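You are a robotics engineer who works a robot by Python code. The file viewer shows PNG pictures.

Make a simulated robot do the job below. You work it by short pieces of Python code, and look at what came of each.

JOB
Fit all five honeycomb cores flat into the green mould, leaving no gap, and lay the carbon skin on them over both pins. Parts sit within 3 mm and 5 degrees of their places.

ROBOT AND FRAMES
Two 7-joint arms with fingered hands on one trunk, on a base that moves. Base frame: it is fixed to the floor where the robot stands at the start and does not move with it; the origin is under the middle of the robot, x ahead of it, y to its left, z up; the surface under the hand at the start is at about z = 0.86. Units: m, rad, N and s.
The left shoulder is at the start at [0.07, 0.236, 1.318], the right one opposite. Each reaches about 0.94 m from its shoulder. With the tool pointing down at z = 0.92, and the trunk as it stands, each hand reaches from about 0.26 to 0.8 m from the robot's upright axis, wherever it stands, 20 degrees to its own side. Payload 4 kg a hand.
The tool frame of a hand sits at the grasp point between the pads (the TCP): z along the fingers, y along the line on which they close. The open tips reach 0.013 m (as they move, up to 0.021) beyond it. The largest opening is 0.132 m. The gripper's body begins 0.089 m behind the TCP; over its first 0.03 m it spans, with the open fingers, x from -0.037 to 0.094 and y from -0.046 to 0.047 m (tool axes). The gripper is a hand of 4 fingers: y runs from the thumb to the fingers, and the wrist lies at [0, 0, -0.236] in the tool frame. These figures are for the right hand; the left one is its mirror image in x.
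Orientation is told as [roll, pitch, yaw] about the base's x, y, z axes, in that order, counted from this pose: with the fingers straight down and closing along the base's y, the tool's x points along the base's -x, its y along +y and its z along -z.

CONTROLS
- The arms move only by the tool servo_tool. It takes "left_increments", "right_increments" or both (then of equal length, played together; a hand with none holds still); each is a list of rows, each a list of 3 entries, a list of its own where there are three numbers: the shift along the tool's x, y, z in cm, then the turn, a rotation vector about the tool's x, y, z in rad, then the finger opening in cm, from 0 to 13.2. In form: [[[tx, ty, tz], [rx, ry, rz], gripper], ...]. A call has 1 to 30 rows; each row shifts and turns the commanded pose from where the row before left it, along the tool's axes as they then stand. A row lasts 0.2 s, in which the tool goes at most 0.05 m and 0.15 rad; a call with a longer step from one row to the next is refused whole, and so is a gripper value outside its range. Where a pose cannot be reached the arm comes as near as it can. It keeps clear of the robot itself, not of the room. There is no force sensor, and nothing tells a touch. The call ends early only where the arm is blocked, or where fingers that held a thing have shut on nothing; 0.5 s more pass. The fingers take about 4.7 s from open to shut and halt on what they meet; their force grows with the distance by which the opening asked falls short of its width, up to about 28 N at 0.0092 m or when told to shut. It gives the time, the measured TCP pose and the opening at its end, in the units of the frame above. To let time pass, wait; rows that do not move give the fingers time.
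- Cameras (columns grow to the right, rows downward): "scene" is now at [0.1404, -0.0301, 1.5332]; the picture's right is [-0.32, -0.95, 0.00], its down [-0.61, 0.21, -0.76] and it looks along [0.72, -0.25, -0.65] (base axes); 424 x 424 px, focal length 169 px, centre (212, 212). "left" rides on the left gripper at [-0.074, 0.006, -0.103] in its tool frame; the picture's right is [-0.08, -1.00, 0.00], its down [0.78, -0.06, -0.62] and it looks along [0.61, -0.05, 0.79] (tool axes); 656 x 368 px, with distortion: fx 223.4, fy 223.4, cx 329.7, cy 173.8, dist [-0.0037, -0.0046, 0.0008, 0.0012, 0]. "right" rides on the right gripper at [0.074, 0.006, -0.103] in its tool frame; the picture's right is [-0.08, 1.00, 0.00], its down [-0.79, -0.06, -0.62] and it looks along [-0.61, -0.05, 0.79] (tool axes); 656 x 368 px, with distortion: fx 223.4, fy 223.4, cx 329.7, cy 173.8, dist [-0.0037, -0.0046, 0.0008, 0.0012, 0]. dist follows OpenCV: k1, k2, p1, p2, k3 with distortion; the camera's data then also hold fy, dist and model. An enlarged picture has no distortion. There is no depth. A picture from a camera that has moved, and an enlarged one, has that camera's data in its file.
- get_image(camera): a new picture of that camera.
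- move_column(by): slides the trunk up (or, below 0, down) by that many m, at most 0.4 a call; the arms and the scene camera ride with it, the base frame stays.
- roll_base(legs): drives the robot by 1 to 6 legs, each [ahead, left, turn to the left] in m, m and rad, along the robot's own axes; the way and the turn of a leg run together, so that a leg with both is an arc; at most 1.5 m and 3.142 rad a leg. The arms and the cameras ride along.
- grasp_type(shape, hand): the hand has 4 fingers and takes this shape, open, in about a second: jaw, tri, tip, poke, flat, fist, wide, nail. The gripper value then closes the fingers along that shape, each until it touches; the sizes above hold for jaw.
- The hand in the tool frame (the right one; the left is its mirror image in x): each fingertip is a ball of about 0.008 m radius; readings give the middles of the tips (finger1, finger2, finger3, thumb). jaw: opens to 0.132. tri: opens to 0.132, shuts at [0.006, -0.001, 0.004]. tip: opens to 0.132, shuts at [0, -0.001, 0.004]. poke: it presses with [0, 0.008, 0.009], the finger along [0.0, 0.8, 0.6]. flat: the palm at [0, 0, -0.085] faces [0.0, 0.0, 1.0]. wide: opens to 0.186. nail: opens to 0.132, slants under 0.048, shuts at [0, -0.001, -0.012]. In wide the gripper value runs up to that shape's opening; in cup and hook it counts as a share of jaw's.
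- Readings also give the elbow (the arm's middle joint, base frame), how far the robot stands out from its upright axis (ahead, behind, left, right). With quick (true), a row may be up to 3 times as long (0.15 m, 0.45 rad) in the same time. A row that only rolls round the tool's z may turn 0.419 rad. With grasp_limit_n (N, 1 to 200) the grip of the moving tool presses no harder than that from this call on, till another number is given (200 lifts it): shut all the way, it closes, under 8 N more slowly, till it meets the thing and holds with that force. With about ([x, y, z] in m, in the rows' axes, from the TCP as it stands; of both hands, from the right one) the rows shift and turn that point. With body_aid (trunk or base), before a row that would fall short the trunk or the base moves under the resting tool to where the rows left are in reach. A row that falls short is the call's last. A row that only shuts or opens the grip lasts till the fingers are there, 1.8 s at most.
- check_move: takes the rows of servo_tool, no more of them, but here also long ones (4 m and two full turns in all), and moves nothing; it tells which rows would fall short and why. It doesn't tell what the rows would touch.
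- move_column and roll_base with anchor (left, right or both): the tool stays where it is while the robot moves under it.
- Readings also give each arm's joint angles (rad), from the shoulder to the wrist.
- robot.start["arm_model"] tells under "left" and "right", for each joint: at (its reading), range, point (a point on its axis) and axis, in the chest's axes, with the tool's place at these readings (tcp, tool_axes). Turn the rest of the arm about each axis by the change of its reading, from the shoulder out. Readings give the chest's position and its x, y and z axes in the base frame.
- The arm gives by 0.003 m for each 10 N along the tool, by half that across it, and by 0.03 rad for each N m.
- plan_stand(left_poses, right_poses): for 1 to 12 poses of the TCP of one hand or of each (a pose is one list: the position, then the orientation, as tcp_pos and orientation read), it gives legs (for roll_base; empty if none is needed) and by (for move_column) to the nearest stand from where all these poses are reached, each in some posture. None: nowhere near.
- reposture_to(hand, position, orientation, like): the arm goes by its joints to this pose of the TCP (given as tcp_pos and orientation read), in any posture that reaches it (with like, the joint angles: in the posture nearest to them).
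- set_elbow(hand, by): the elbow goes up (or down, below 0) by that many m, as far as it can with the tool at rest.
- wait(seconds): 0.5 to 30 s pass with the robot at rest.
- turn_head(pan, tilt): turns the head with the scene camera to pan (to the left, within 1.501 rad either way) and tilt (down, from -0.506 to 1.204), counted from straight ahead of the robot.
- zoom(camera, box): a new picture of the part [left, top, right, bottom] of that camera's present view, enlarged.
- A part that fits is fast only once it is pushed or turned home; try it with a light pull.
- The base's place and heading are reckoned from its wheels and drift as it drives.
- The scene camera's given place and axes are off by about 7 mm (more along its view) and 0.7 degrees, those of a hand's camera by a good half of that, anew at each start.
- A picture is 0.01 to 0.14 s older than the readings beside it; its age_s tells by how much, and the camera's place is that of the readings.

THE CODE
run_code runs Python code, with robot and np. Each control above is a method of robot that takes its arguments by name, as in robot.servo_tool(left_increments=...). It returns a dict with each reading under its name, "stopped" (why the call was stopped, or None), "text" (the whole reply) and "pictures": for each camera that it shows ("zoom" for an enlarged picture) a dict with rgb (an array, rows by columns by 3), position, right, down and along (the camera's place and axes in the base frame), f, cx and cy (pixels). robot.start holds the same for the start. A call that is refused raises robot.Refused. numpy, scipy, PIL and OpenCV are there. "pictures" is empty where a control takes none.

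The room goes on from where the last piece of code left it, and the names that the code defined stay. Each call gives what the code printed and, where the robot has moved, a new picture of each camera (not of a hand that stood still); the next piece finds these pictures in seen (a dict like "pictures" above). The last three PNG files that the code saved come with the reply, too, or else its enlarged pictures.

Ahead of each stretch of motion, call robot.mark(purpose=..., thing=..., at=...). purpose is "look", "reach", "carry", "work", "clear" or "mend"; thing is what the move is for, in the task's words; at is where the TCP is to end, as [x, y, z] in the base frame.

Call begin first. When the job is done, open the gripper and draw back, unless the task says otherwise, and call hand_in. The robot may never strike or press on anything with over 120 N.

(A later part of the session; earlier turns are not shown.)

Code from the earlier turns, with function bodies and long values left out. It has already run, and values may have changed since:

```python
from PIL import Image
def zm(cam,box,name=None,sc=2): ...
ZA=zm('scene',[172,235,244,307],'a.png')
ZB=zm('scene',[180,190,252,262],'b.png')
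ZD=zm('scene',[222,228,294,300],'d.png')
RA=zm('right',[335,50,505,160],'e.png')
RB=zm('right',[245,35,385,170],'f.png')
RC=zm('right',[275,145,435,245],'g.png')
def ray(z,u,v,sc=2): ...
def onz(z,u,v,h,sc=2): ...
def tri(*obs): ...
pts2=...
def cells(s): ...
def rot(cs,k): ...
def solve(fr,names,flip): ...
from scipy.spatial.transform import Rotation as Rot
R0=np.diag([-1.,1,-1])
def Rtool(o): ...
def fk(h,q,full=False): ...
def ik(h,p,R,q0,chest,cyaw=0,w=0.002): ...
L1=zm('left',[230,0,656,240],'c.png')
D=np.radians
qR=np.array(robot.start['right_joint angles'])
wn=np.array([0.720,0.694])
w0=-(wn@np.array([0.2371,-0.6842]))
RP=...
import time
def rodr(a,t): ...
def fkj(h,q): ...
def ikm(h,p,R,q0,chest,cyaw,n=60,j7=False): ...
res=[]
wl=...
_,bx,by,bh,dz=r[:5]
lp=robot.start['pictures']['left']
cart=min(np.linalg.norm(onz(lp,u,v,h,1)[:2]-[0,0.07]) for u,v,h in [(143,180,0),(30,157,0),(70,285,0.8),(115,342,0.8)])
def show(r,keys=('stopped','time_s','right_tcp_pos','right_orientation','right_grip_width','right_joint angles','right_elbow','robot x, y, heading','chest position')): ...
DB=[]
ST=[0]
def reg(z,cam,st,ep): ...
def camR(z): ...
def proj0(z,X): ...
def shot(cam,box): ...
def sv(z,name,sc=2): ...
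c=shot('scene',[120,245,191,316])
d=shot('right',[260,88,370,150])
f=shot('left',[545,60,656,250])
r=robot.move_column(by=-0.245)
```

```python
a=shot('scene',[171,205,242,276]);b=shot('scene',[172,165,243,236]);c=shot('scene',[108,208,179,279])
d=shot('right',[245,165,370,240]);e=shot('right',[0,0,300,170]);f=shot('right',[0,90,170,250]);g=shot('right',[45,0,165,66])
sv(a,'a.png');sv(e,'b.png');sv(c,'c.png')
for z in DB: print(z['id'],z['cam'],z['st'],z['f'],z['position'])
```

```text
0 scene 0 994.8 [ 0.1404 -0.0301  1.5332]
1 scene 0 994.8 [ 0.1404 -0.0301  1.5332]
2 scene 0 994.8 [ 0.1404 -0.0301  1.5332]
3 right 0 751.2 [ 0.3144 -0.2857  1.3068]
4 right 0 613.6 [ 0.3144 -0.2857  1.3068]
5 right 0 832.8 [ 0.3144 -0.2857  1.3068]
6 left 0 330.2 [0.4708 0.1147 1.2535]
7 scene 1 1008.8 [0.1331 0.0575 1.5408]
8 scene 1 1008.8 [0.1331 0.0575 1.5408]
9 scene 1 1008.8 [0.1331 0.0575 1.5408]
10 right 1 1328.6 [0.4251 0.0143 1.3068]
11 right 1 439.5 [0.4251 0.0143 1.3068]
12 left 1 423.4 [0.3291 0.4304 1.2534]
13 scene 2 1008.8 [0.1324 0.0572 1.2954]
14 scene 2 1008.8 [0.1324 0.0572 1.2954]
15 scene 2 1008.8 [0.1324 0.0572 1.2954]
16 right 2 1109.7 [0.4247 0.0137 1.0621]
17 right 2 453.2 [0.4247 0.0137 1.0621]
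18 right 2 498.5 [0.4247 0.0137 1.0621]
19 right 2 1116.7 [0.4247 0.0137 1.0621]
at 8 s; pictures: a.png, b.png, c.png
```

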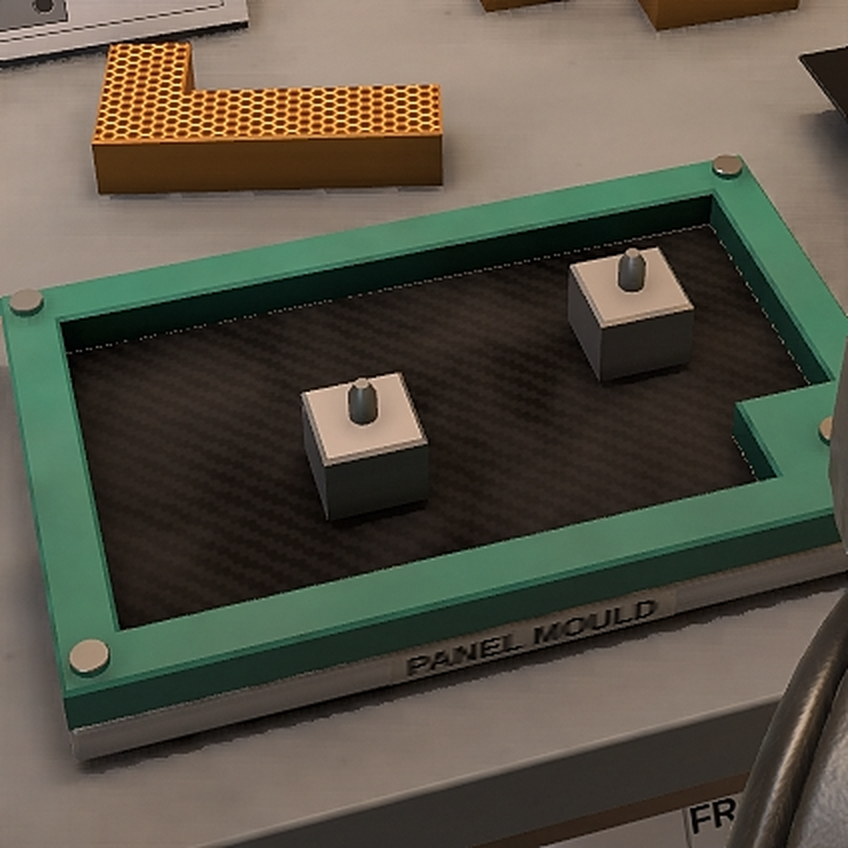

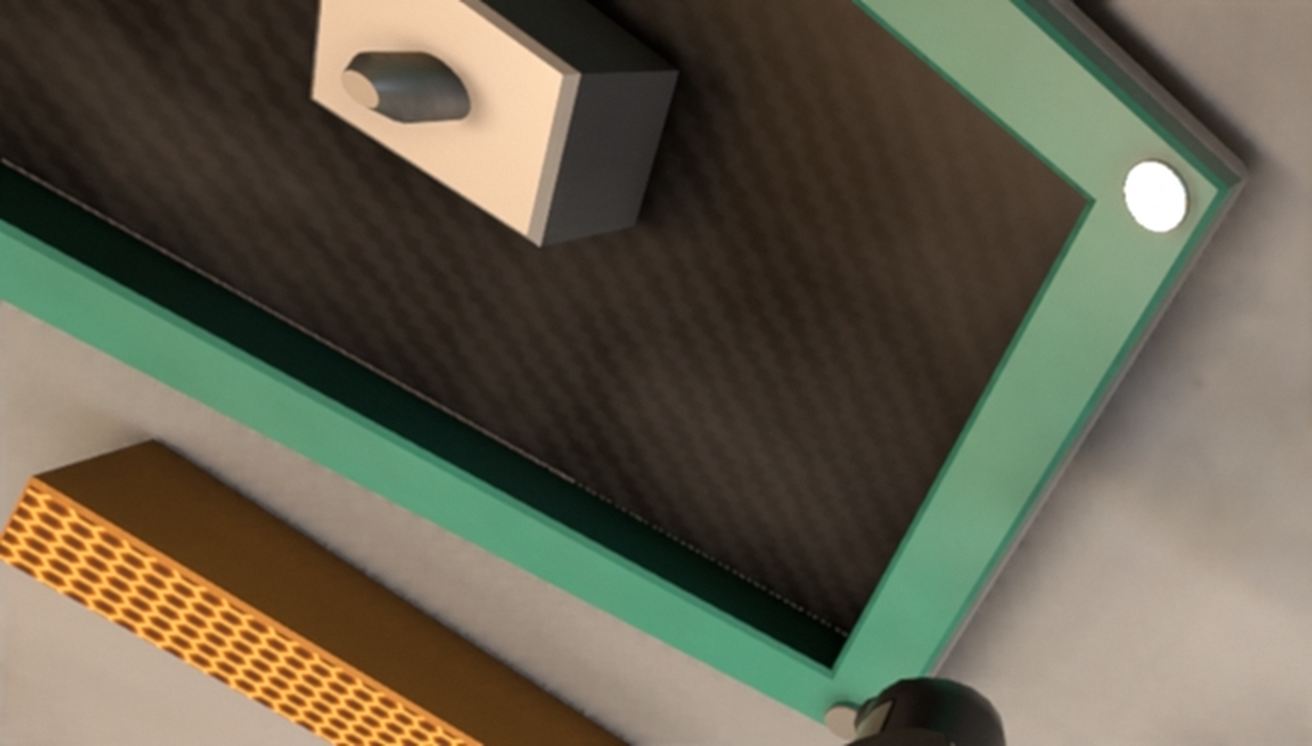

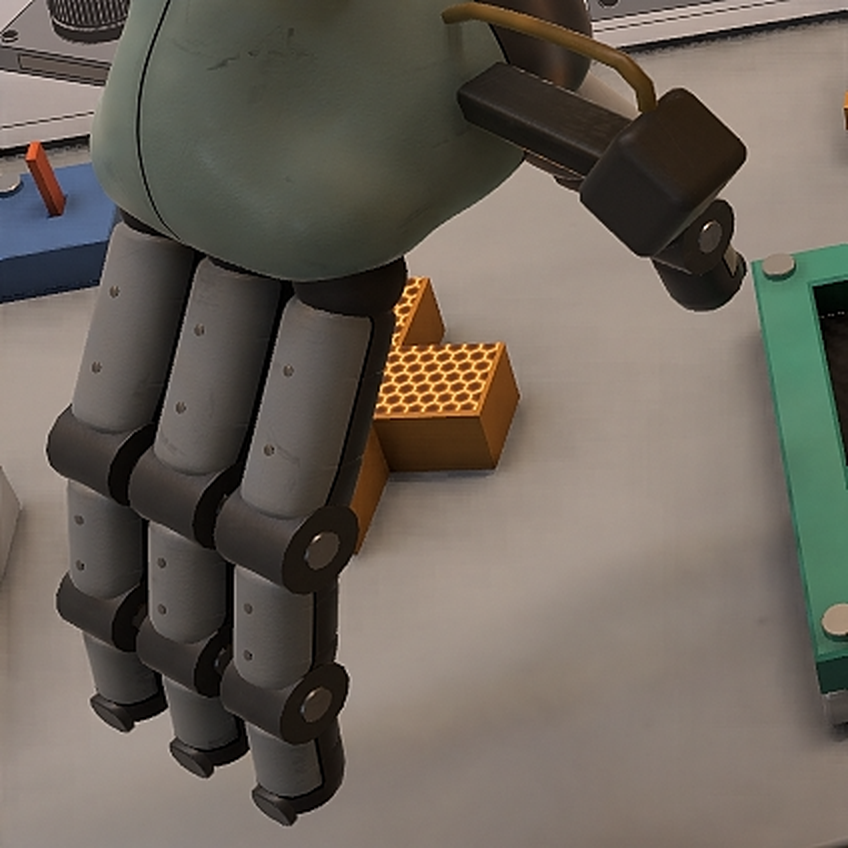

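```python
src=r'''
import numpy as np, cv2
from PIL import Image
from scipy.ndimage import map_coordinates, gaussian_filter1d
from scipy.optimize import least_squares
DN=['p','g','hc','c','wo','zr','ch','b','zb','chb','s','zp']
def E(**k):
    v=np.zeros(len(DN))
    for a,b in k.items(): v[DN.index(a)]=b
    return v
GRID=['NNNLLLL','PPNNF#L','PP#YFFF','PYYYYF#']
CELLS={n:[(c,3-r) for r,row in enumerate(GRID) for c,ch in enumerate(row) if ch==n] for n in 'LPYNF'}
ALL=[(c,r) for c in range(7) for r in range(4) if (c,r)!=(6,0)]
CELLS['S']=ALL
def outline(cs):
    cs=set(cs);nx={}
    for x,y in cs:
        if (x,y-1) not in cs: nx[(x,y)]=(x+1,y)
        if (x+1,y) not in cs: nx[(x+1,y)]=(x+1,y+1)
        if (x,y+1) not in cs: nx[(x+1,y+1)]=(x,y+1)
        if (x-1,y) not in cs: nx[(x,y+1)]=(x,y)
    s=min(nx);L=[s]
    while nx[L[-1]]!=s: L.append(nx[L[-1]])
    L=np.array(L,float);out=[]
    for i in range(len(L)):
        a=L[i]-L[i-1];b=L[(i+1)%len(L)]-L[i]
        if a@b<0.5: out.append((L[i],np.array([a[1],-a[0]])+np.array([b[1],-b[0]])))
    return out
def V(pt,o,off,z): return np.array([E(p=pt[0])+o[0]*off,E(p=pt[1])+o[1]*off,z])
def prism(cs,off,z0,z1,chv=None,sgn=1,bottom=True,vert=True,tag=''):
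    ol=outline(cs);ed=[];n=len(ol);up=np.array([0,0,1.])
    for i in range(n):
        (a,oa),(b,ob)=ol[i],ol[(i+1)%n];d=(b-a)/np.linalg.norm(b-a);nn=sgn*np.array([d[1],-d[0],0])
        pa=ol[i-1][0];d0=(a-pa)/np.linalg.norm(a-pa);n0=sgn*np.array([d0[1],-d0[0],0])
        if chv is None:
            ed.append((V(a,oa,off,z1),V(b,ob,off,z1),up,nn,tag+'top'));zt=z1
        else:
            nc=(nn+up)/2**.5;zt=z1-chv
            ed.append((V(a,oa,off-sgn*chv,z1),V(b,ob,off-sgn*chv,z1),up,nc,tag+'up'))
            ed.append((V(a,oa,off,zt),V(b,ob,off,zt),nc,nn,tag+'lo'))
        if bottom: ed.append((V(a,oa,off,z0),V(b,ob,off,z0),nn,nn,tag+'bot'))
        if vert: ed.append((V(a,oa,off,z0),V(a,oa,off,zt),n0,nn,tag+'vert'))
    return ed
Z=E()
EDG={n:prism(CELLS[n],E(g=-1),Z,E(hc=1)) for n in 'LPYNF'}
EDG['S']=prism(ALL,E(s=-1),Z,Z,bottom=False,vert=False,tag='s')
EDG['M']=prism(ALL,E(c=1),Z,E(zr=1),E(ch=1),-1,False,False,'in')+prism(ALL+[(6,0)],E(wo=1),Z,E(zr=1),E(ch=1),1,False,False,'out')+prism([(2,1)],E(b=-1),Z,E(zb=1),E(chb=1),tag='b')+prism([(5,2)],E(b=-1),Z,E(zb=1),E(chb=1),tag='b')
CEN={n:np.r_[(np.mean(c,0)+.5)*0.03,0] for n,c in CELLS.items()};CEN['M']=np.array([.105,.06,0])
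X={};PR={}
def par(k,v,s):
    X[k]=np.atleast_1d(np.array(v,float));PR[k]=(X[k].copy(),np.ones(len(X[k]))*s)
def T6(v):
    T=np.eye(4);T[:3,:3]=cv2.Rodrigues(np.array(v[3:6],float))[0];T[:3,3]=v[:3];return T
def v6(T): return np.r_[T[:3,3],cv2.Rodrigues(np.ascontiguousarray(T[:3,:3]))[0].ravel()]
def Tt(t):
    T=np.eye(4);T[:3,3]=t;return T
inv=np.linalg.inv
def readT(z):
    if 'T0' not in z:
        M=np.array([z['right'],z['down'],z['along']]).T;U,_,Vt=np.linalg.svd(M);T=np.eye(4);T[:3,:3]=U@Vt;T[:3,3]=z['position'];z['T0']=T
    return z['T0']
STZ={}
def camT(z):
    k=('n',z['cam'],z['st']);STZ[k]=z
    if k not in X: par(k,np.zeros(6),np.array([.0005]*3+[.0012]*3))
    T=readT(z)@T6(X[k])@T6(X[('m',z['cam'])])
    return T6(X['ep0'])@T if z['ep']==0 else T
def tableT(): t=X['table'];return T6([0.55,-0.15,t[0],t[1],t[2],0])@Tt([-0.55,0.15,0])
def objT(key,st=None):
    n,kind=key[0],key[1];v=X[key]
    if kind=='t': return tableT()@T6([v[0],v[1],v[3] if len(v)>3 else 0,0,0,v[2]])@Tt(-CEN[n])
    if kind=='m': return objT(('M','t'))@Tt(CEN[n])@T6(v)@Tt(-CEN[n])
    if kind=='h': return camT(STZ[('n','right',st)])@HB[key]@Tt(CEN[n])@T6(v)@Tt(-CEN[n])
HB={}
def boxes(n):
    d=dict(zip(DN,X['dims']));p=d['p'];B=[]
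    if n in 'LPYNF':
        g=d['g'];cs=CELLS[n]
        for x,y in cs:
            for ex,ey in ((1,0),(0,1)):
                if (x+ex,y+ey) in cs: B.append([x*p+g,y*p+g,0,(x+1+ex)*p-g,(y+1+ey)*p-g,d['hc']])
        if n=='P': B.append([g,p+g,0,2*p-g,3*p-g,d['hc']])
    elif n=='S': s=d['s'];B=[[s,s,-.0015,6*p-s,4*p-s,0],[s,p+s,-.0015,7*p-s,4*p-s,0]]
    else:
        c,w,z,b=d['c'],d['wo'],d['zr']-d['ch']*.9,d['b']
        B=[[-w,-w,0,-c,4*p+w,z],[7*p+c,-w,0,7*p+w,4*p+w,z],[-w,-w,0,7*p+w,-c,z],[-w,4*p+c,0,7*p+w,4*p+w,z],[6*p+c,-w,0,7*p+w,p-c,z],[-w,-w,-.012,7*p+w,4*p+w,0]]
        for x,y in ((2,1),(5,2)): B.append([x*p+b,y*p+b,0,(x+1)*p-b,(y+1)*p-b,d['zb']-d['chb']*.9]);B.append([(x+.5)*p-.004,(y+.5)*p-.004,0,(x+.5)*p+.004,(y+.5)*p+.004,d['zp']])
    B=np.array(B);B[:,:3]+=.0002;B[:,3:]-=.0002;return B
def occluded(z,W):
    o=camT(z)[:3,3];occ=np.zeros(len(W),bool)
    for key in z['objs']:
        Ti=inv(objT(key,z['st']));ol=Ti[:3,:3]@o+Ti[:3,3];Dd=W@Ti[:3,:3].T+Ti[:3,3]-ol;B=boxes(key[0])
        Dd=np.where(np.abs(Dd)<1e-9,1e-9,Dd)
        t1=(B[None,:,:3]-ol)/Dd[:,None];t2=(B[None,:,3:]-ol)/Dd[:,None]
        tn=np.minimum(t1,t2).max(2);tf=np.maximum(t1,t2).min(2)
        occ|=((tn<tf)&(tn<0.998)&(tf>0)).any(1)
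    return occ
def proj(z,W,T=None):
    T=camT(z) if T is None else T;Y=(np.atleast_2d(W)-T[:3,3])@T[:3,:3]
    return Y[:,:2]/Y[:,2:]*z['f']+[z['cx']-.5,z['cy']-.5],Y[:,2]
def segs(z,only=None):
    o=camT(z)[:3,3];out=[];dm=X['dims'];H,Wd=z['rgb'].shape[:2]
    for key in z['objs']:
        if only and key[0] not in only: continue
        T=objT(key,z['st']);Ti=inv(T);ol=Ti[:3,:3]@o+Ti[:3,3]
        for A,B,n1,n2,tag in EDG[key[0]]:
            a,b=A@dm,B@dm;L=np.linalg.norm(b-a);m=max(1,int(round(L/0.014)));e=min(0.0015/L,.15)
            ts=np.linspace(e,1-e,m+1)
            for t0,t1 in zip(ts[:-1],ts[1:]):
                v=ol-(a+(b-a)*(t0+t1)/2);v/=np.linalg.norm(v);v1,v2=n1@v,n2@v
                if max(v1,v2)<0.03: continue
                out.append(dict(key=key,A=A+(B-A)*t0,B=A+(B-A)*t1,tag=tag,v=(v1,v2),wa=T[:3,:3]@(a+(b-a)*t0)+T[:3,3],wb=T[:3,:3]@(a+(b-a)*t1)+T[:3,3]))
    if not out: return []
    WA=np.array([s['wa'] for s in out]);WB=np.array([s['wb'] for s in out])
    pa,da=proj(z,WA);pb,db=proj(z,WB)
    ok=(da>.03)&(db>.03)&~occluded(z,WA)&~occluded(z,WB)&~occluded(z,(WA+WB)/2)
    for q in (pa,pb): ok&=(q[:,0]>4)&(q[:,1]>4)&(q[:,0]<Wd-5)&(q[:,1]<H-5)
    res=[]
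    for i,s in enumerate(out):
        if ok[i]: s.update(pa=pa[i],pb=pb[i],ppm=z['f']/da[i]/1000);res.append(s)
    return res
def orange(c): return c[0]>c[2]*1.75+6 and c[0]>c[1]*1.12
def green(c): return c[1]>c[0]*1.08+3
def measure(z,rng_mm=2.0,only=None,minpx=1.5):
    if 'fl' not in z: z['fl']=z['rgb'].astype(np.float32)
    M=[];d=dict(zip(DN,X['dims']))
    for s in segs(z,only):
        tag=s['tag'];v1,v2=s['v'];ppm=s['ppm'];L=np.linalg.norm(s['pb']-s['pa'])
        if L<5: continue
        R=max(minpx,rng_mm*ppm);near=False
        if tag[-2:] in('up','lo'):
            vc=v2 if tag[-2:]=='up' else v1;wpx=vc*1.414*d['chb' if tag[0]=='b' else 'ch']*1000*ppm
            if tag=='inlo':
                if 0<v2<0.15: continue
            elif tag[-2:]=='up' and vc<0: pass
            elif wpx>3.5 and rng_mm<=1.01: near=True;R=min(R,wpx*.5)
            else: continue
            if tag=='outlo' and abs(v2)<0.2: continue
        elif tag in('top','bot') and 0<v2*d['hc']*1000*ppm<5: continue
        elif tag[-4:]=='vert' and 0<min(v1,v2)*28*ppm<5: continue
        t=(s['pb']-s['pa'])/L;nn=np.array([-t[1],t[0]]);ss=np.arange(-R-4,R+4.01,.25);al=np.linspace(0,L,int(min(L,60))+1)
        G=s['pa']+al[:,None,None]*t+ss[None,:,None]*nn
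        I=cv2.remap(z['fl'],G[...,0].astype(np.float32),G[...,1].astype(np.float32),cv2.INTER_CUBIC,borderMode=cv2.BORDER_REPLICATE)
        pr=I.mean(0);gv=gaussian_filter1d(pr,2.5,axis=0,order=1,mode='nearest')*4;g=np.linalg.norm(gv,axis=1)
        c=[i for i in range(14,len(g)-14) if g[i]>=g[i-1] and g[i]>g[i+1] and g[i]>3.5]
        if s['key'][0] in 'LPYNF': c=[i for i in c if orange(pr[i-7]) or orange(pr[i+7])]
        elif tag[:2] in('in','ou'): c=[i for i in c if green(pr[i-7]) or green(pr[i+7])]
        if not c: continue
        if tag=='top':
            # outermost strong edge: the honeycomb print lies inside
            T=objT(s['key'],z['st']);dd=(s['B']-s['A'])@X['dims'];no=T[:3,:3]@np.array([dd[1],-dd[0],0]);no/=np.linalg.norm(no)
            sg=np.sign((proj(z,s['wa']+no*.001)[0][0]-s['pa'])@nn)
            gm=max(g[i] for i in c);c=[i for i in c if g[i]>.55*gm and pr[int(i-sg*6)][0]>110]
            if not c: continue
            i=max(c,key=lambda i:sg*i)
        elif near: i=min(c,key=lambda i:abs(ss[i]))
        else: i=max(c,key=lambda i:g[i])
        o=ss[i]+.25*.5*(g[i-1]-g[i+1])/(g[i-1]-2*g[i]+g[i+1])
        # both ends must show the edge
        k=max(2,len(al)//3);e1=(I[:k,i+4]-I[:k,i-4]).mean(0)@gv[i];e2=(I[-k:,i+4]-I[-k:,i-4]).mean(0)@gv[i]
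        if min(e1,e2)<.35*max(e1,e2): continue
        uv=(s['pa']+s['pb'])/2+o*nn
        if 'mask' in z and z['mask'](uv): continue
        M.append(dict(key=s['key'],A=s['A'],B=s['B'],uv=uv,sig=np.hypot(.25,.07*ppm)*(1.6 if tag[-3:]=='bot' else 1),tag=tag,ppm=ppm,o=o))
    if only and 'meas' in z: M=[m for m in z['meas'] if m['key'][0] not in only]+M
    z['meas']=M;return len(M)
def prep(z):
    G={}
    for m in z['meas']: G.setdefault(m['key'],[]).append(m)
    return [(k,np.array([m['A'] for m in v]),np.array([m['B'] for m in v]),np.array([[(m['uv'][0]+.5-z['cx'])/z['f'],(m['uv'][1]+.5-z['cy'])/z['f'],1] for m in v]),np.array([m['sig'] for m in v]),v) for k,v in G.items()]
def resid(z,pp,cache):
    ck=('c',z['cam'],z['st'])
    if ck not in cache: cache[ck]=inv(camT(z))
    Ci=cache[ck];dm=X['dims'];out=[]
    for k,A,B,U,sg,_ in pp:
        kk=(k,z['st'] if k[1]=='h' else 0)
        if kk not in cache: cache[kk]=objT(k,z['st'])
        T=Ci@cache[kk];a=(A@dm)@T[:3,:3].T+T[:3,3];b=(B@dm)@T[:3,:3].T+T[:3,3]
        l=np.c_[a[:,1]*b[:,2]-a[:,2]*b[:,1],a[:,2]*b[:,0]-a[:,0]*b[:,2],a[:,0]*b[:,1]-a[:,1]*b[:,0]]
        out.append((l*U).sum(1)/np.hypot(l[:,0],l[:,1])*z['f']/sg)
    return out
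COV={}
def fit(pics,keys,its=4,k=1.5):
    pics=[z for z in pics if z.get('meas')];PP=[prep(z) for z in pics];idx=np.cumsum([0]+[len(X[q]) for q in keys])
    def setx(x):
        for q,i in zip(keys,idx): X[q]=x[i:i+len(X[q])].copy()
    off=np.cumsum([0]+[len(z['meas']) for z in pics])
    def F(sel=None,base=None):
        c={};r=np.zeros(off[-1]) if base is None else base.copy()
        for j,(z,pp) in enumerate(zip(pics,PP)):
            if sel is None or j in sel: r[off[j]:off[j+1]]=np.concatenate(resid(z,pp,c))
        return r
    def dep(q):
        if q[0]=='n': return {j for j,z in enumerate(pics) if z['st']==q[2]}
        if isinstance(q,tuple) and q[0] in 'LPYNFS': return {j for j,z in enumerate(pics) if q in z['objs']}
    x=np.concatenate([X[q] for q in keys]);x0=np.concatenate([PR[q][0] for q in keys]);s0=np.concatenate([PR[q][1] for q in keys])
    for it in range(its):
        setx(x);r=F();J=np.zeros((len(r),len(x)))
        for q,i0 in zip(keys,idx):
            sel=dep(q)
            for i in range(i0,i0+len(X[q])):
                X[q][i-i0]+=1e-6;J[:,i]=(F(sel,r)-r)/1e-6;X[q][i-i0]-=1e-6
        dx=np.zeros(len(x))
        for _ in range(8):
            w=1/(1+((r+J@dx)/k)**2);Hs=(J*w[:,None]).T@J+np.diag(1/s0**2)
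            dx=-np.linalg.solve(Hs,J.T@(w*r)+(x-x0)/s0**2)
        x=x+dx
    setx(x);r=F();sd=np.sqrt(np.diag(inv(Hs)))
    for q,i in zip(keys,idx): COV[q]=sd[i:i+len(X[q])]
    i=0
    for pp in PP:
        for g in pp:
            for m in g[5]: m['r']=r[i];i+=1
    return len(r),round(float(np.median(np.abs(r))),2),round(float((np.abs(r)>3).mean()),2)
def overlay(z,name=None,sc=2,gam=1):
    im=cv2.resize((255*(z['rgb']/255.)**gam).astype('uint8'),None,fx=sc,fy=sc,interpolation=cv2.INTER_CUBIC);q=lambda p:tuple(int(round(v)) for v in ((p+.5)*sc-.5)*16)
    for s in segs(z): cv2.line(im,q(s['pa']),q(s['pa']+(s['pb']-s['pa'])*.4),(0,255,255),1,cv2.LINE_AA,4)
    for m in z.get('meas',[]): cv2.circle(im,q(m['uv']),28,(255,0,0) if abs(m.get('r',0))>3 else (0,0,255),-1,cv2.LINE_AA,4)
    if name: Image.fromarray(im).save(name)
    return im
'''
open('vis.py','w').write(src);exec(src)
par('dims',[.030,.0007,.022,.0005,.0145,.011,.001,.0015,.022,.001,.0005,.036],.002)
par('table',[0.864,0,0],np.array([.01,.003,.003]))
par('ep0',np.zeros(6),np.array([.01,.01,.0003,.001,.001,.03]))
par(('m','scene'),np.zeros(6),np.array([.005,.005,.008,.009,.009,.009]))
for h in('left','right'): par(('m',h),np.zeros(6),np.array([.003,.003,.004,.005,.005,.005]))
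# rough point fit first
def g2(c,r,z,du=0,dv=0): return np.array([c*.03+du,r*.03+dv,z])
w=.0145
PT=[(0,'M',g2(7,0,.011,w,-w),(802,585)),(0,'M',g2(0,0,.011,-w,-w),(66,678)),(0,'M',g2(7,4,.011,w,w),(705,207)),(0,'M',g2(0,4,.011),(120,308)),
(3,'M',g2(7,0,.011,w,-w),(252,125)),(3,'M',g2(0,0,.011,-w,-w),(1142,233)),(3,'M',g2(7,4,.011,w,w),(156,637)),
(6,'M',g2(0,0,.011),(612,58)),(6,'M',g2(7,0,.011,w,-w),(975,236)),(6,'M',g2(6,1,.011),(984,109)),
(12,'M',g2(0,0,.011),(876,261)),(12,'M',g2(0,4,.011),(1227,92)),(12,'M',g2(7,4,.011),(1191,405)),(12,'M',g2(6,1,.011),(974,456)),
(13,'M',g2(0,0,.011),(119,629)),(13,'M',g2(0,4,.011),(61,322)),(13,'M',g2(7,4,.011),(712,195)),(13,'M',g2(6,1,.011),(736,402)),
(9,'M',g2(0,0,.011),(810,648)),(9,'M',g2(0,4,.011),(753,337)),(17,'M',g2(0,0,.011),(1088,202)),(17,'M',g2(0,4,.011),(831,668)),
(2,'S',g2(0,4,0),(345,675)),(2,'S',g2(0,0,0),(688,631)),(2,'S',g2(7,4,0),(192,183)),(2,'S',g2(6,0,0),(497,211)),
(4,'S',g2(0,4,0),(772,135)),(4,'S',g2(0,0,0),(379,86)),(4,'S',g2(7,4,0),(706,691)),(4,'S',g2(6,0,0),(410,601)),(12,'S',g2(0,4,0),(873,580)),(12,'S',g2(0,0,0),(890,670))]
h=.022
for n,cr,k in [('L',(3,4),'L a'),('L',(3,3),'L b'),('L',(7,4),'L c'),('L',(7,2),'L d'),('N',(4,2),'N a'),('N',(2,2),'N b'),('N',(0,4),'N c'),('N',(3,4),'N d'),('Y',(1,1),'Y a'),('Y',(5,0),'Y b'),('Y',(4,2),'Y c'),('P',(0,0),'P a'),('P',(0,3),'P b'),('P',(2,3),'P c'),('P',(2,1),'P d')]:
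    PT+=[(1,n,g2(*cr,h),pts2[k][0][1:]),(5,n,g2(*cr,h),pts2[k][1][1:])]
PT+=[(13,'L',g2(3,4,h),(442,135)),(13,'L',g2(7,4,h),(92,143)),(17,'L',g2(3,4,h),(35,477)),
(9,'F',g2(7,2,h),(362,328)),(9,'F',g2(5,0,h),(493,466)),(9,'F',g2(4,1,h),(386,553)),(9,'F',g2(4,3,h),(208,558)),
(10,'F',g2(7,2,h),(476,631)),(10,'F',g2(5,0,h),(526,185)),(10,'F',g2(4,1,h),(785,231)),(10,'F',g2(4,3,h),(980,496)),(15,'F',g2(5,0,h),(480,416))]
for n,v in {'M':[.505,-.135,D(-101),.011],'S':[.48,-.36,D(-11),.02],'L':[.66,-.13,D(66)],'P':[.83,-.24,D(-98)],'Y':[.83,-.38,D(71)],'N':[.7,-.31,D(-105)],'F':[.61,.09,D(-23)]}.items(): par((n,'t'),v,1.)
OBJ={n:(n,'t') for n in 'MSLPYNF'}
for z in DB: z['objs']=list(OBJ.values());camT(z)
keys=['table','ep0',('m','scene'),('m','right'),('m','left')]+list(OBJ.values())
idx=np.cumsum([0]+[len(X[k]) for k in keys])
def ff(x):
    for k,i in zip(keys,idx): X[k]=x[i:i+len(X[k])].copy()
    r=[(proj(DB[i],(objT((n,'t'))@np.r_[l,1])[:3])[0][0]-((np.array(uv)+.5)/2-.5))/1.2 for i,n,l,uv in PT]
    return np.concatenate(r+[(X[k]-PR[k][0])/PR[k][1] for k in keys])
sol_=least_squares(ff,np.concatenate([X[k] for k in keys]),x_scale=0.01,loss='soft_l1');ff(sol_.x)
print(np.abs(sol_.fun).max(),np.median(np.abs(sol_.fun)))
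for k in keys: print(k,X[k])
```

```text
4.388867545121826 0.3409116003029353
table [ 0.8593 -0.0006  0.002 ]
ep0 [ 0.0007  0.0014 -0.     -0.0002  0.0002 -0.0102]
('m', 'scene') [ 0.0063 -0.0031  0.0008  0.0016 -0.0071 -0.0023]
('m', 'right') [-0.002  -0.0011  0.0029 -0.0029 -0.0026  0.0014]
('m', 'left') [-0.0023  0.0009 -0.0029  0.0001 -0.0002 -0.0002]
('M', 't') [ 0.5091 -0.1411 -1.7731  0.0175]
('S', 't') [ 0.483  -0.3637 -0.2041  0.0255]
('L', 't') [ 0.6738 -0.1447  1.1186]
('P', 't') [ 0.833  -0.2519 -1.6827]
('Y', 't') [ 0.8346 -0.3927  1.258 ]
('N', 't') [ 0.7027 -0.3236 -1.7989]
('F', 't') [ 0.6161  0.0849 -0.4474]
at 8 s; pictures: none, as the robot has not moved
```

```python
t0=time.time()
def allkeys(): return list(X.keys())
for rg,k in ((3,4),(2,2),(1,1.5),(0.8,1.5)):
    for z in DB: measure(z,rg)
    print(fit(DB,allkeys(),2,k),dict(zip(DN,(X['dims']*1000).round(2).tolist())),time.time()-t0)
for k in X: print(k,X[k],COV[k])
overlay(DB[13],'a.png');overlay(DB[17],'b.png');overlay(DB[16],'c.png')
```

```text
(1796, 0.46, 0.04) {'p': 29.97, 'g': 0.45, 'hc': 22.11, 'c': 0.61, 'wo': 17.09, 'zr': 13.12, 'ch': 1.56, 'b': 0.43, 'zb': 22.56, 'chb': 0.52, 's': -0.28, 'zp': 36.0} 0.9858014583587646
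(1848, 0.36, 0.04) {'p': 29.95, 'g': 0.45, 'hc': 22.06, 'c': 0.58, 'wo': 17.1, 'zr': 12.94, 'ch': 1.48, 'b': 0.44, 'zb': 22.7, 'chb': 0.93, 's': -0.26, 'zp': 36.0} 1.9426555633544922
(1904, 0.32, 0.04) {'p': 29.94, 'g': 0.46, 'hc': 22.04, 'c': 0.55, 'wo': 17.1, 'zr': 12.67, 'ch': 1.26, 'b': 0.44, 'zb': 22.79, 'chb': 1.22, 's': -0.24, 'zp': 36.0} 2.935190200805664
(1869, 0.32, 0.04) {'p': 29.94, 'g': 0.46, 'hc': 22.04, 'c': 0.55, 'wo': 17.1, 'zr': 12.69, 'ch': 1.27, 'b': 0.44, 'zb': 22.75, 'chb': 1.22, 's': -0.25, 'zp': 36.0} 3.9155914783477783
dims [ 0.0299  0.0005  0.022   0.0005  0.0171  0.0127  0.0013  0.0004  0.0228  0.0012 -0.0003  0.036 ] [0.0001 0.     0.0001 0.     0.0001 0.0001 0.     0.     0.0001 0.     0.     0.002 ]
table [ 0.8598 -0.0004 -0.0021] [0.0024 0.0012 0.0013]
ep0 [-0.001  -0.0018 -0.0001 -0.0006  0.0004 -0.0064] [0.0012 0.0012 0.0003 0.0007 0.0007 0.0009]
('m', 'scene') [ 0.0053 -0.0017  0.0022  0.0028 -0.0052 -0.0009] [0.0011 0.0019 0.0017 0.0014 0.0025 0.0021]
('m', 'left') [-0.0031 -0.001  -0.0053 -0.0025 -0.0013 -0.0012] [0.0015 0.0016 0.0021 0.0017 0.0022 0.0026]
('m', 'right') [-0.0019 -0.0002  0.0037 -0.0009 -0.0023  0.0025] [0.0013 0.0017 0.002  0.0014 0.0021 0.0024]
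('M', 't') [ 0.5109 -0.1421 -1.7712  0.0145] [0.0015 0.0016 0.0029 0.0001]
('S', 't') [ 0.4834 -0.3639 -0.2014  0.025 ] [0.0018 0.0017 0.0029 0.0001]
('L', 't') [ 0.6722 -0.144   1.1185] [0.0017 0.0021 0.0029]
('P', 't') [ 0.8299 -0.2512 -1.687 ] [0.002  0.0024 0.003 ]
('Y', 't') [ 0.8316 -0.3908  1.2576] [0.0023 0.0025 0.0031]
('N', 't') [ 0.7009 -0.3232 -1.7998] [0.0019 0.0021 0.003 ]
('F', 't') [ 0.6159  0.0845 -0.4476] [0.0013 0.0018 0.0029]
('n', 'scene', 0) [-0.      0.0002  0.0001  0.0002 -0.0004 -0.0002] [0.0005 0.0004 0.0004 0.0009 0.0009 0.0009]
('n', 'right', 0) [ 0.0009  0.0002  0.0002 -0.     -0.0001 -0.0002] [0.0004 0.0004 0.0004 0.0009 0.0009 0.0009]
('n', 'left', 0) [ 0.0009  0.0002  0.0004 -0.     -0.0001  0.0005] [0.0004 0.0005 0.0005 0.0011 0.001  0.001 ]
('n', 'scene', 1) [ 0.0001 -0.0001 -0.     -0.0004  0.0002  0.0001] [0.0004 0.0004 0.0004 0.0008 0.0008 0.0008]
('n', 'right', 1) [-0.0005 -0.0003  0.     -0.0004  0.0001 -0.0006] [0.0004 0.0004 0.0004 0.0008 0.0008 0.0008]
('n', 'left', 1) [-0.001  -0.0002 -0.0005 -0.0001 -0.     -0.0006] [0.0004 0.0005 0.0005 0.0011 0.001  0.001 ]
('n', 'scene', 2) [ 0.     -0.0001 -0.0001  0.0002  0.0001  0.0001] [0.0004 0.0004 0.0004 0.0008 0.0008 0.0008]
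('n', 'right', 2) [-0.0005  0.0001 -0.0002  0.0004 -0.0002  0.0009] [0.0004 0.0004 0.0004 0.0008 0.0008 0.0008]
at 8 s; pictures: a.png, b.png, c.png
```

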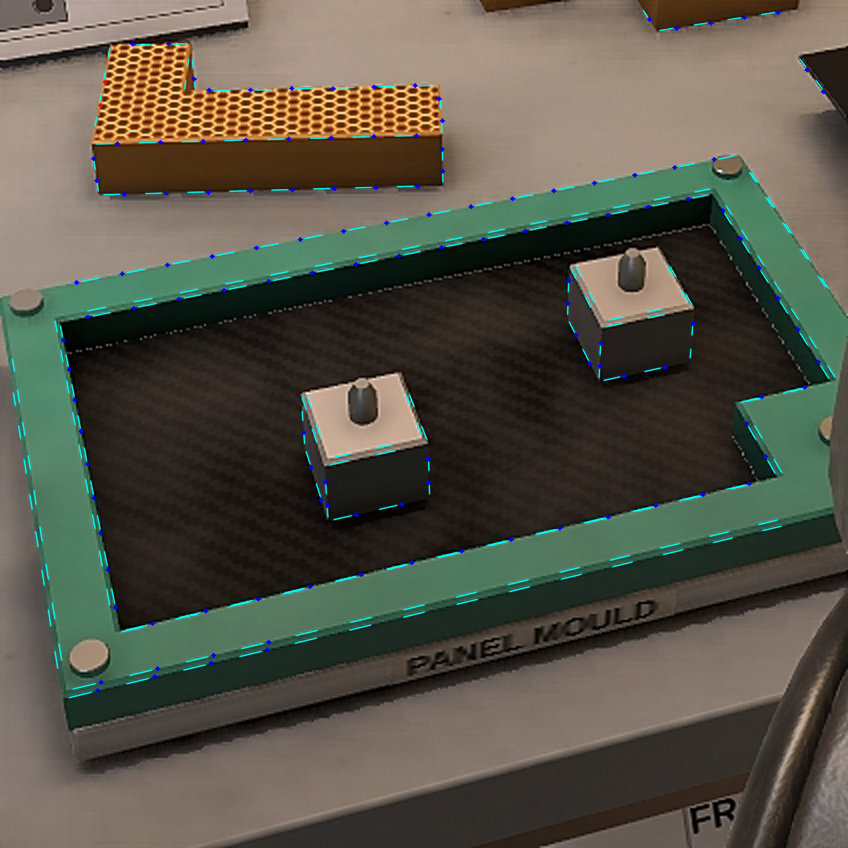

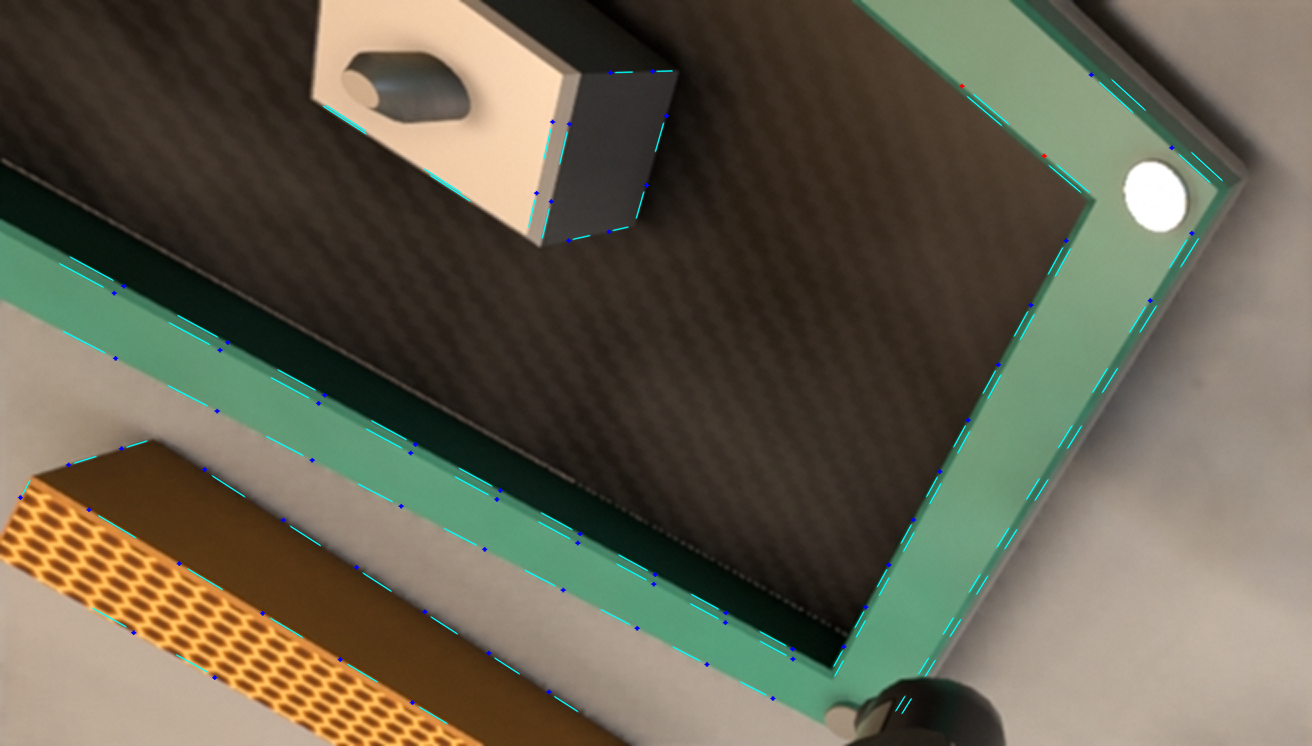

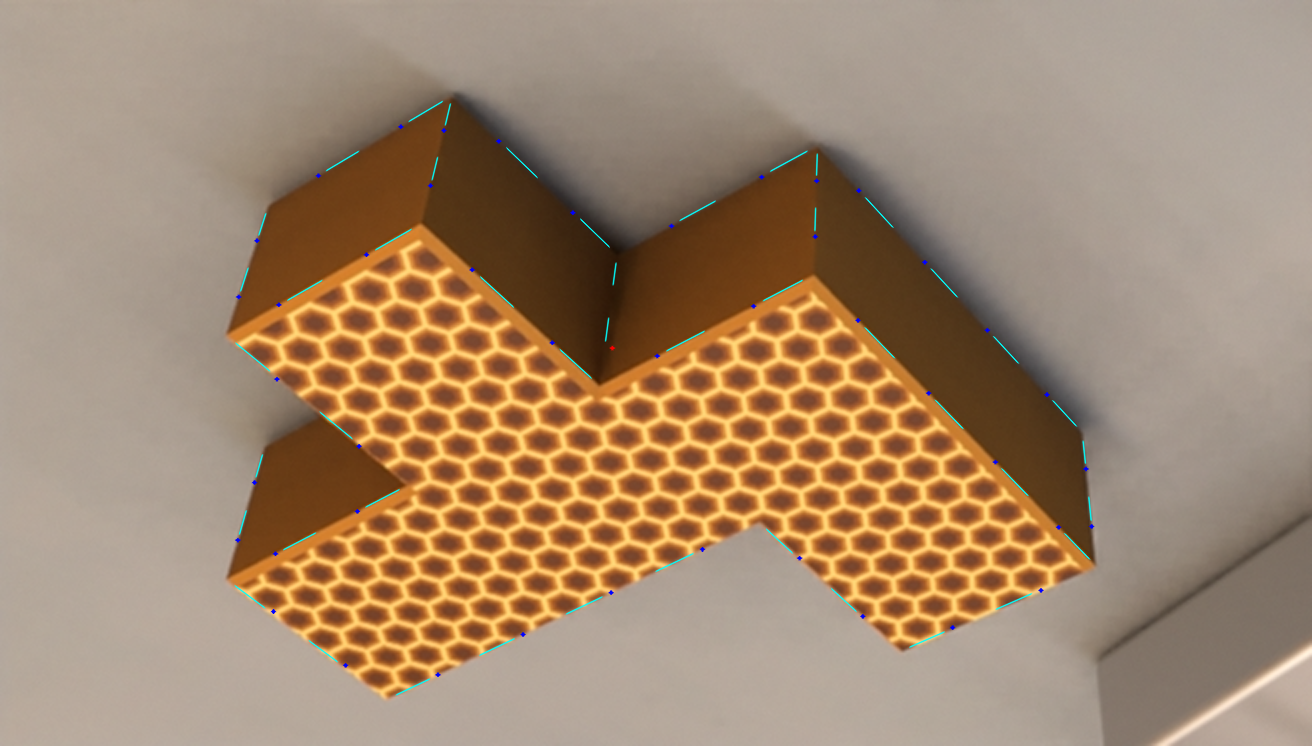

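```python
# cores get a top chamfer (shared with the blocks)
for n in 'LPYNF': EDG[n]=prism(CELLS[n],E(g=-1),Z,E(hc=1),E(chb=1),tag='c')
src=src.replace("d['chb' if tag[0]=='b' else 'ch']","d['chb' if tag[0] in 'bc' else 'ch']").replace("""            if tag=='inlo':
""","""            if tag=='clo':
                if 0<v2*22*ppm<5: continue
            elif tag=='cup' and vc>=0: continue
            elif tag=='inlo':
""").replace("elif tag in('top','bot') and","elif tag=='cbot' and").replace("        if tag=='top':\n","        if tag in('clo','cup'):\n").replace("(y+1+ey)*p-g,d['hc']])","(y+1+ey)*p-g,d['hc']-d['chb']*.9])").replace("3*p-g,d['hc']])","3*p-g,d['hc']-d['chb']*.9])")
import re
def reload(*names):
    for n in names:
        m=re.search(r'^def '+n+r'\(.*?(?=^\S)',src+'\nEND',re.S|re.M);exec(m.group(0),globals())
reload('measure','boxes')
X['dims'][2]=.0228;PR['dims'][1][0]=1e-6;PR['dims'][0][4]=.017
for rg,k in ((1,1.5),(0.8,1.5)):
    for z in DB: measure(z,rg)
    print(fit(DB,allkeys(),2,k),dict(zip(DN,(X['dims']*1000).round(2).tolist())))
RD={2:r}
def toolT(r,h='right'):
    T=np.eye(4);T[:3,:3]=Rtool(r[h+'_orientation']);T[:3,3]=r[h+'_tcp_pos'];return T
def ap(T,p): return np.asarray(p)@T[:3,:3].T+T[:3,3]
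def sphere(z,c,rad=.008,n=48):
    o=camT(z)[:3,3];d=c-o;L=np.linalg.norm(d);d=d/L;a=np.cross(d,[0,0,1.]);a/=np.linalg.norm(a);b=np.cross(d,a);t=np.linspace(0,2*np.pi,n,endpoint=False)
    return proj(z,c-d*rad**2/L+rad*np.sqrt(1-(rad/L)**2)*(np.cos(t)[:,None]*a+np.sin(t)[:,None]*b))[0]
def tipov(z,W,sc=2,gam=.55,crop=None):
    im=cv2.resize((255*(z['rgb']/255.)**gam).astype('uint8'),None,fx=sc,fy=sc,interpolation=cv2.INTER_CUBIC)
    for c in W:
        for p in sphere(z,c): cv2.circle(im,tuple(int(v) for v in ((p+.5)*sc-.5)*16),16,(0,255,255),-1,cv2.LINE_AA,4)
    if crop: im=im[crop[1]*sc:crop[3]*sc,crop[0]*sc:crop[2]*sc]
    return im
tipsopen=np.array([[0.023,0.074,0.005],[0,0.074,0.005],[-0.023,0.074,0.005],[0,-0.076,0.004]])
Wt=ap(toolT(r),tipsopen)
def look(cam,box):
    z=zm(cam,box);z.update(cam=cam,st=ST[0],ep=1,objs=list(OBJ.values()));return z
t1=look('right',[140,140,270,214]);t2=look('right',[400,85,560,175]);t3=look('scene',[95,225,166,296])
Image.fromarray(tipov(t1,Wt)).save('a.png');Image.fromarray(tipov(t2,Wt)).save('b.png')
Image.fromarray(np.hstack([tipov(t3,Wt,6,crop=(110,200,260,330)),tipov(DB[15],Wt,6,crop=(305,60,395,190))])).save('c.png')
print(r['right_fingertips'])
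```

```text
(1854, 0.32, 0.04) {'p': 30.0, 'g': 0.49, 'hc': 23.25, 'c': 0.54, 'wo': 17.14, 'zr': 12.73, 'ch': 1.27, 'b': 0.44, 'zb': 22.78, 'chb': 1.21, 's': -0.23, 'zp': 36.0}
(1883, 0.32, 0.04) {'p': 30.0, 'g': 0.49, 'hc': 23.25, 'c': 0.54, 'wo': 17.15, 'zr': 12.73, 'ch': 1.28, 'b': 0.44, 'zb': 22.78, 'chb': 1.21, 's': -0.23, 'zp': 36.0}
[[0.0234, 0.0744, 0.0046], [-0.0003, 0.0739, 0.0044], [-0.0223, 0.0741, 0.0053], [0.0001, -0.0747, 0.0045]]
at 8 s; pictures: a.png, b.png, c.png
```

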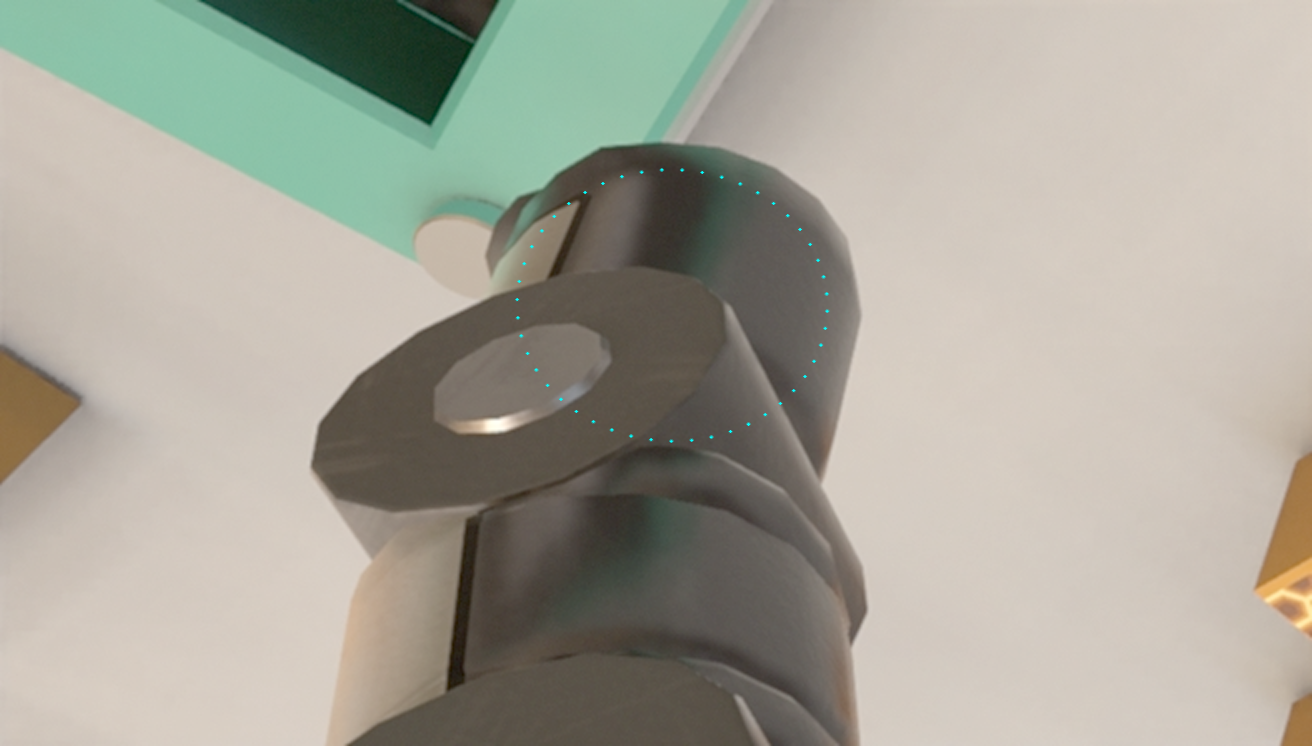

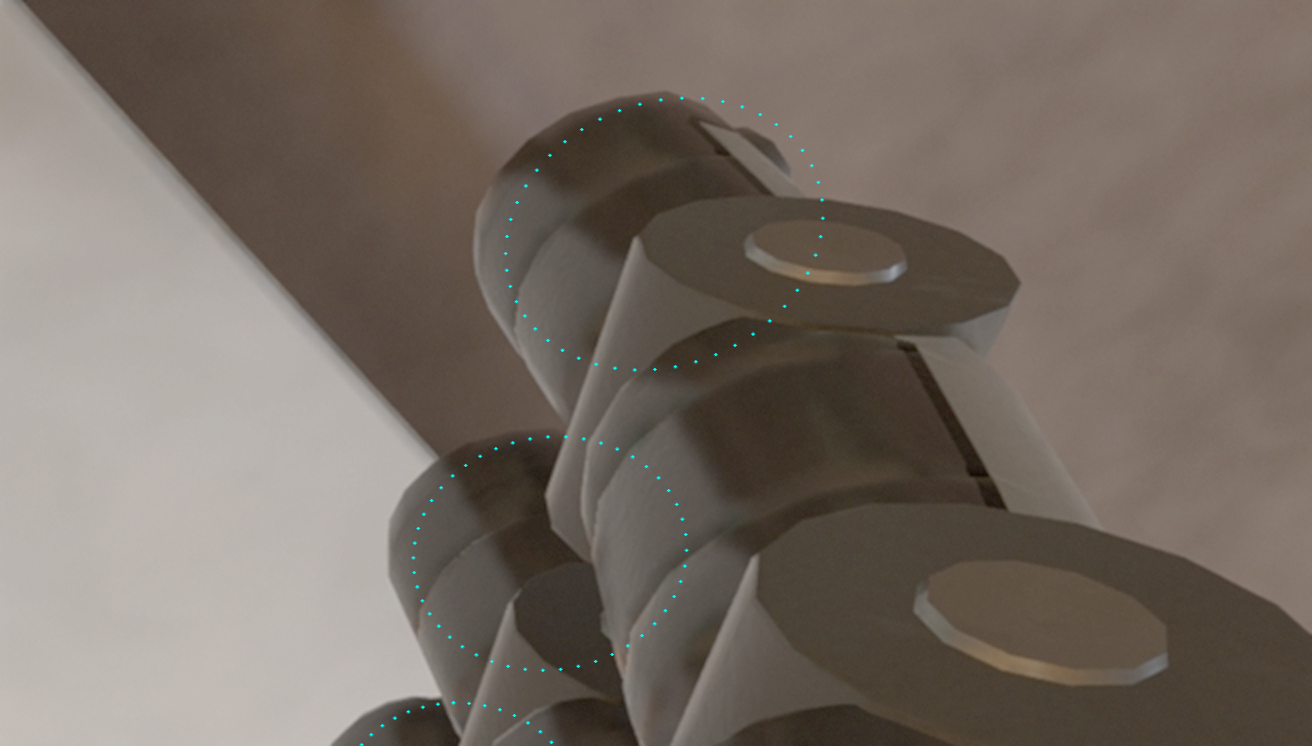

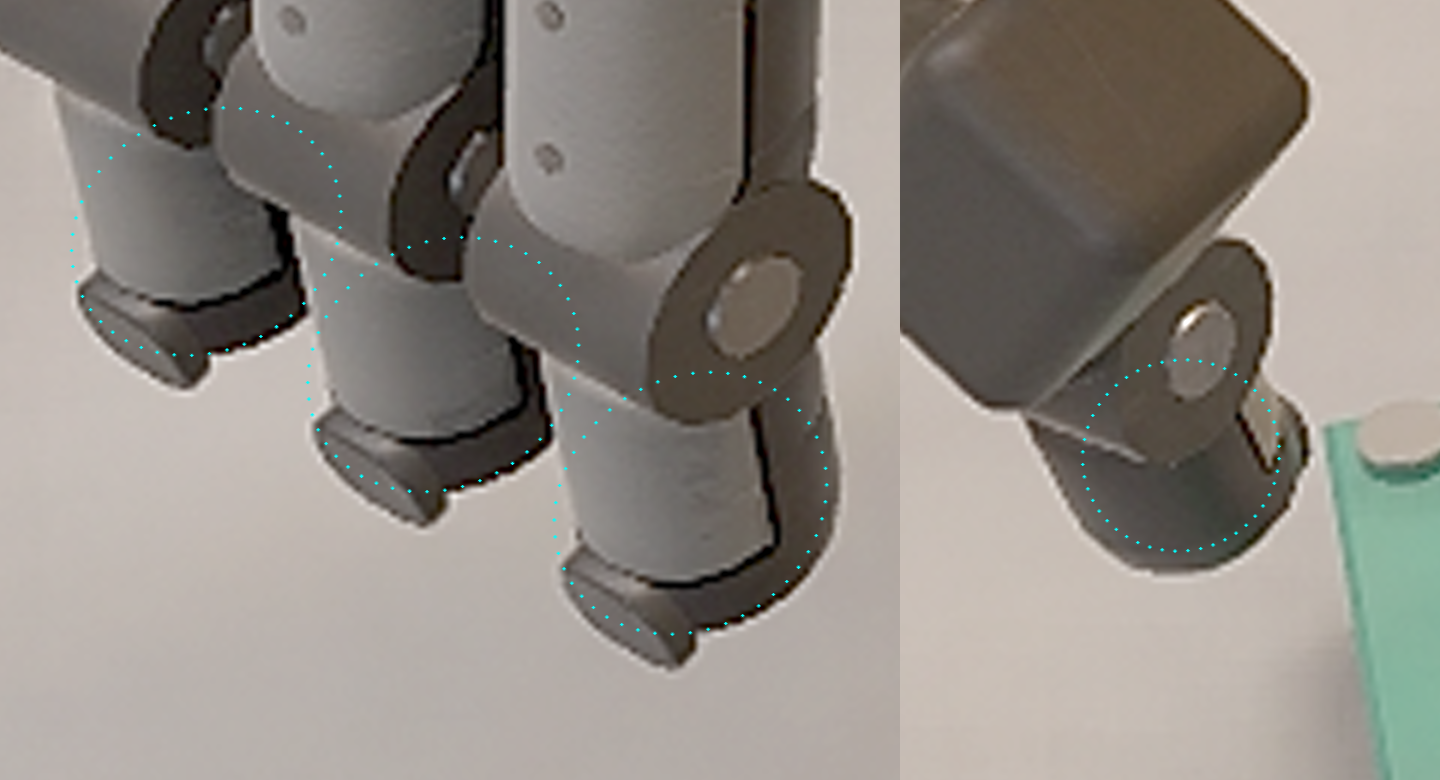

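```python
from scipy.interpolate import PchipInterpolator
def PT6(p):  # x,y,z,roll,pitch,yaw -> tool transform
    T=np.eye(4);T[:3,:3]=Rtool(p[3:6]);T[:3,3]=p[:3];return T
def TP6(T,yaw_near=0):
    e=Rot.from_matrix(T[:3,:3]@R0).as_euler('xyz');e[2]+=2*np.pi*np.round((yaw_near-e[2])/2/np.pi);return np.r_[T[:3,3],e]
CMD=dict(p=np.r_[r['right_tcp_pos'],r['right_orientation']],g=13.2)
def plan(wps,g=None,step=0.035,rstep=0.135,zstep=None,gfrom=0.0):
    W=np.array([CMD['p']]+[np.array(w,float) for w in wps]);zs=zstep or step
    cost=lambda d:np.maximum(np.maximum(np.linalg.norm(d[:,:3],axis=1)/step,np.abs(d[:,2])/zs),np.linalg.norm(d[:,3:],axis=1)/rstep)+1e-9
    s=np.r_[0,np.cumsum(cost(np.diff(W,axis=0)))];f=PchipInterpolator(s,W);ss=np.linspace(0,s[-1],600);Q=f(ss)
    c=np.r_[0,np.cumsum(cost(np.diff(Q,axis=0)))];L=c[-1];n=1
    while True:
        v=np.minimum(1,np.minimum(np.arange(1,n+1)/2.0,np.arange(n,0,-1)/2.5))
        if v.sum()>=L: break
        n+=1
    Q=f(np.interp(np.cumsum(v)/v.sum()*L,c,ss));Q[-1]=W[-1];rows=[];Tp=PT6(W[0])
    for i,q in enumerate(Q):
        T=PT6(q);d=v6(inv(Tp)@T);Tp=T
        rows.append([(d[:3]*100).tolist(),d[3:].tolist(),float(CMD['g'] if g is None or i<gfrom*n else g)])
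    return rows,Q
def send(rows,**kw):
    for i in range(0,len(rows),30):
        r=robot.servo_tool(right_increments=rows[i:i+30],**kw)
        if r['stopped']: break
    ST[0]+=1;RD[ST[0]]=r;CMD['g']=rows[-1][2];return r
def go(wps,g=None,limit=None,**kw):
    rows,Q=plan(wps,g,**kw);r=send(rows,**({'grasp_limit_n':limit} if limit else {}));CMD['p']=Q[-1].copy()
    m=TP6(toolT(r),Q[-1][5]);r['cmd']=Q[-1].copy()
    print('st',ST[0],'rows',len(rows),'stopped',r['stopped'],'t',r['time_s'],'tcp',m,'err mm/mrad',((m-Q[-1])*1000).round(1),'grip',r['right_grip_width'],'q',r['right_joint angles'],'elbow',r['right_elbow'],'chest z',r['chest position'][2])
    if r['stopped'] or np.linalg.norm((m-Q[-1])[:3])>.005: print(r['text'])
    return r
def chk(wps,g=None,**kw):
    rows,Q=plan(wps,g,**kw);print(len(rows),robot.check_move(right_increments=rows[:30])['text'])
def graspT(u,v,depth,fdir):
    # tool pose in a part's frame; fdir: direction of the fingers' side in degrees (0 = +u, 90 = +v)
    y=np.array([np.cos(D(fdir)),np.sin(D(fdir)),0]);zz=np.array([0,0,-1.]);T=np.eye(4);T[:3,:3]=np.array([np.cross(y,zz),y,zz]).T
    T[:3,3]=[u,v,X['dims'][2]-depth+.005];return T
def level(p): p=p.copy();p[3:5]=0;return p
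def up(p,dz,dx=0,dy=0): return p+np.array([dx,dy,dz,0,0,0])
GP=graspT(.0415,.060,.006,-90)
gp=level(TP6(objT(OBJ['P'])@GP));print(gp,np.degrees(gp[5]))
wps=[[0.62,-0.19,0.965,0,0,1.05],[0.79,-0.275,0.955,0,0,gp[5]-.03],up(gp,.04)]
chk(wps+[gp],7.4)
```

```text
[ 0.8382 -0.2673  0.8821  0.      0.      1.4545] 83.33720627639507
18 every row is in reach
right fingertips at the last pose, as now bent (base frame): [[0.761, -0.28, 0.878], [0.764, -0.258, 0.878], [0.766, -0.235, 0.878], [0.912, -0.275, 0.879]]
at 8 s; pictures: scene
```

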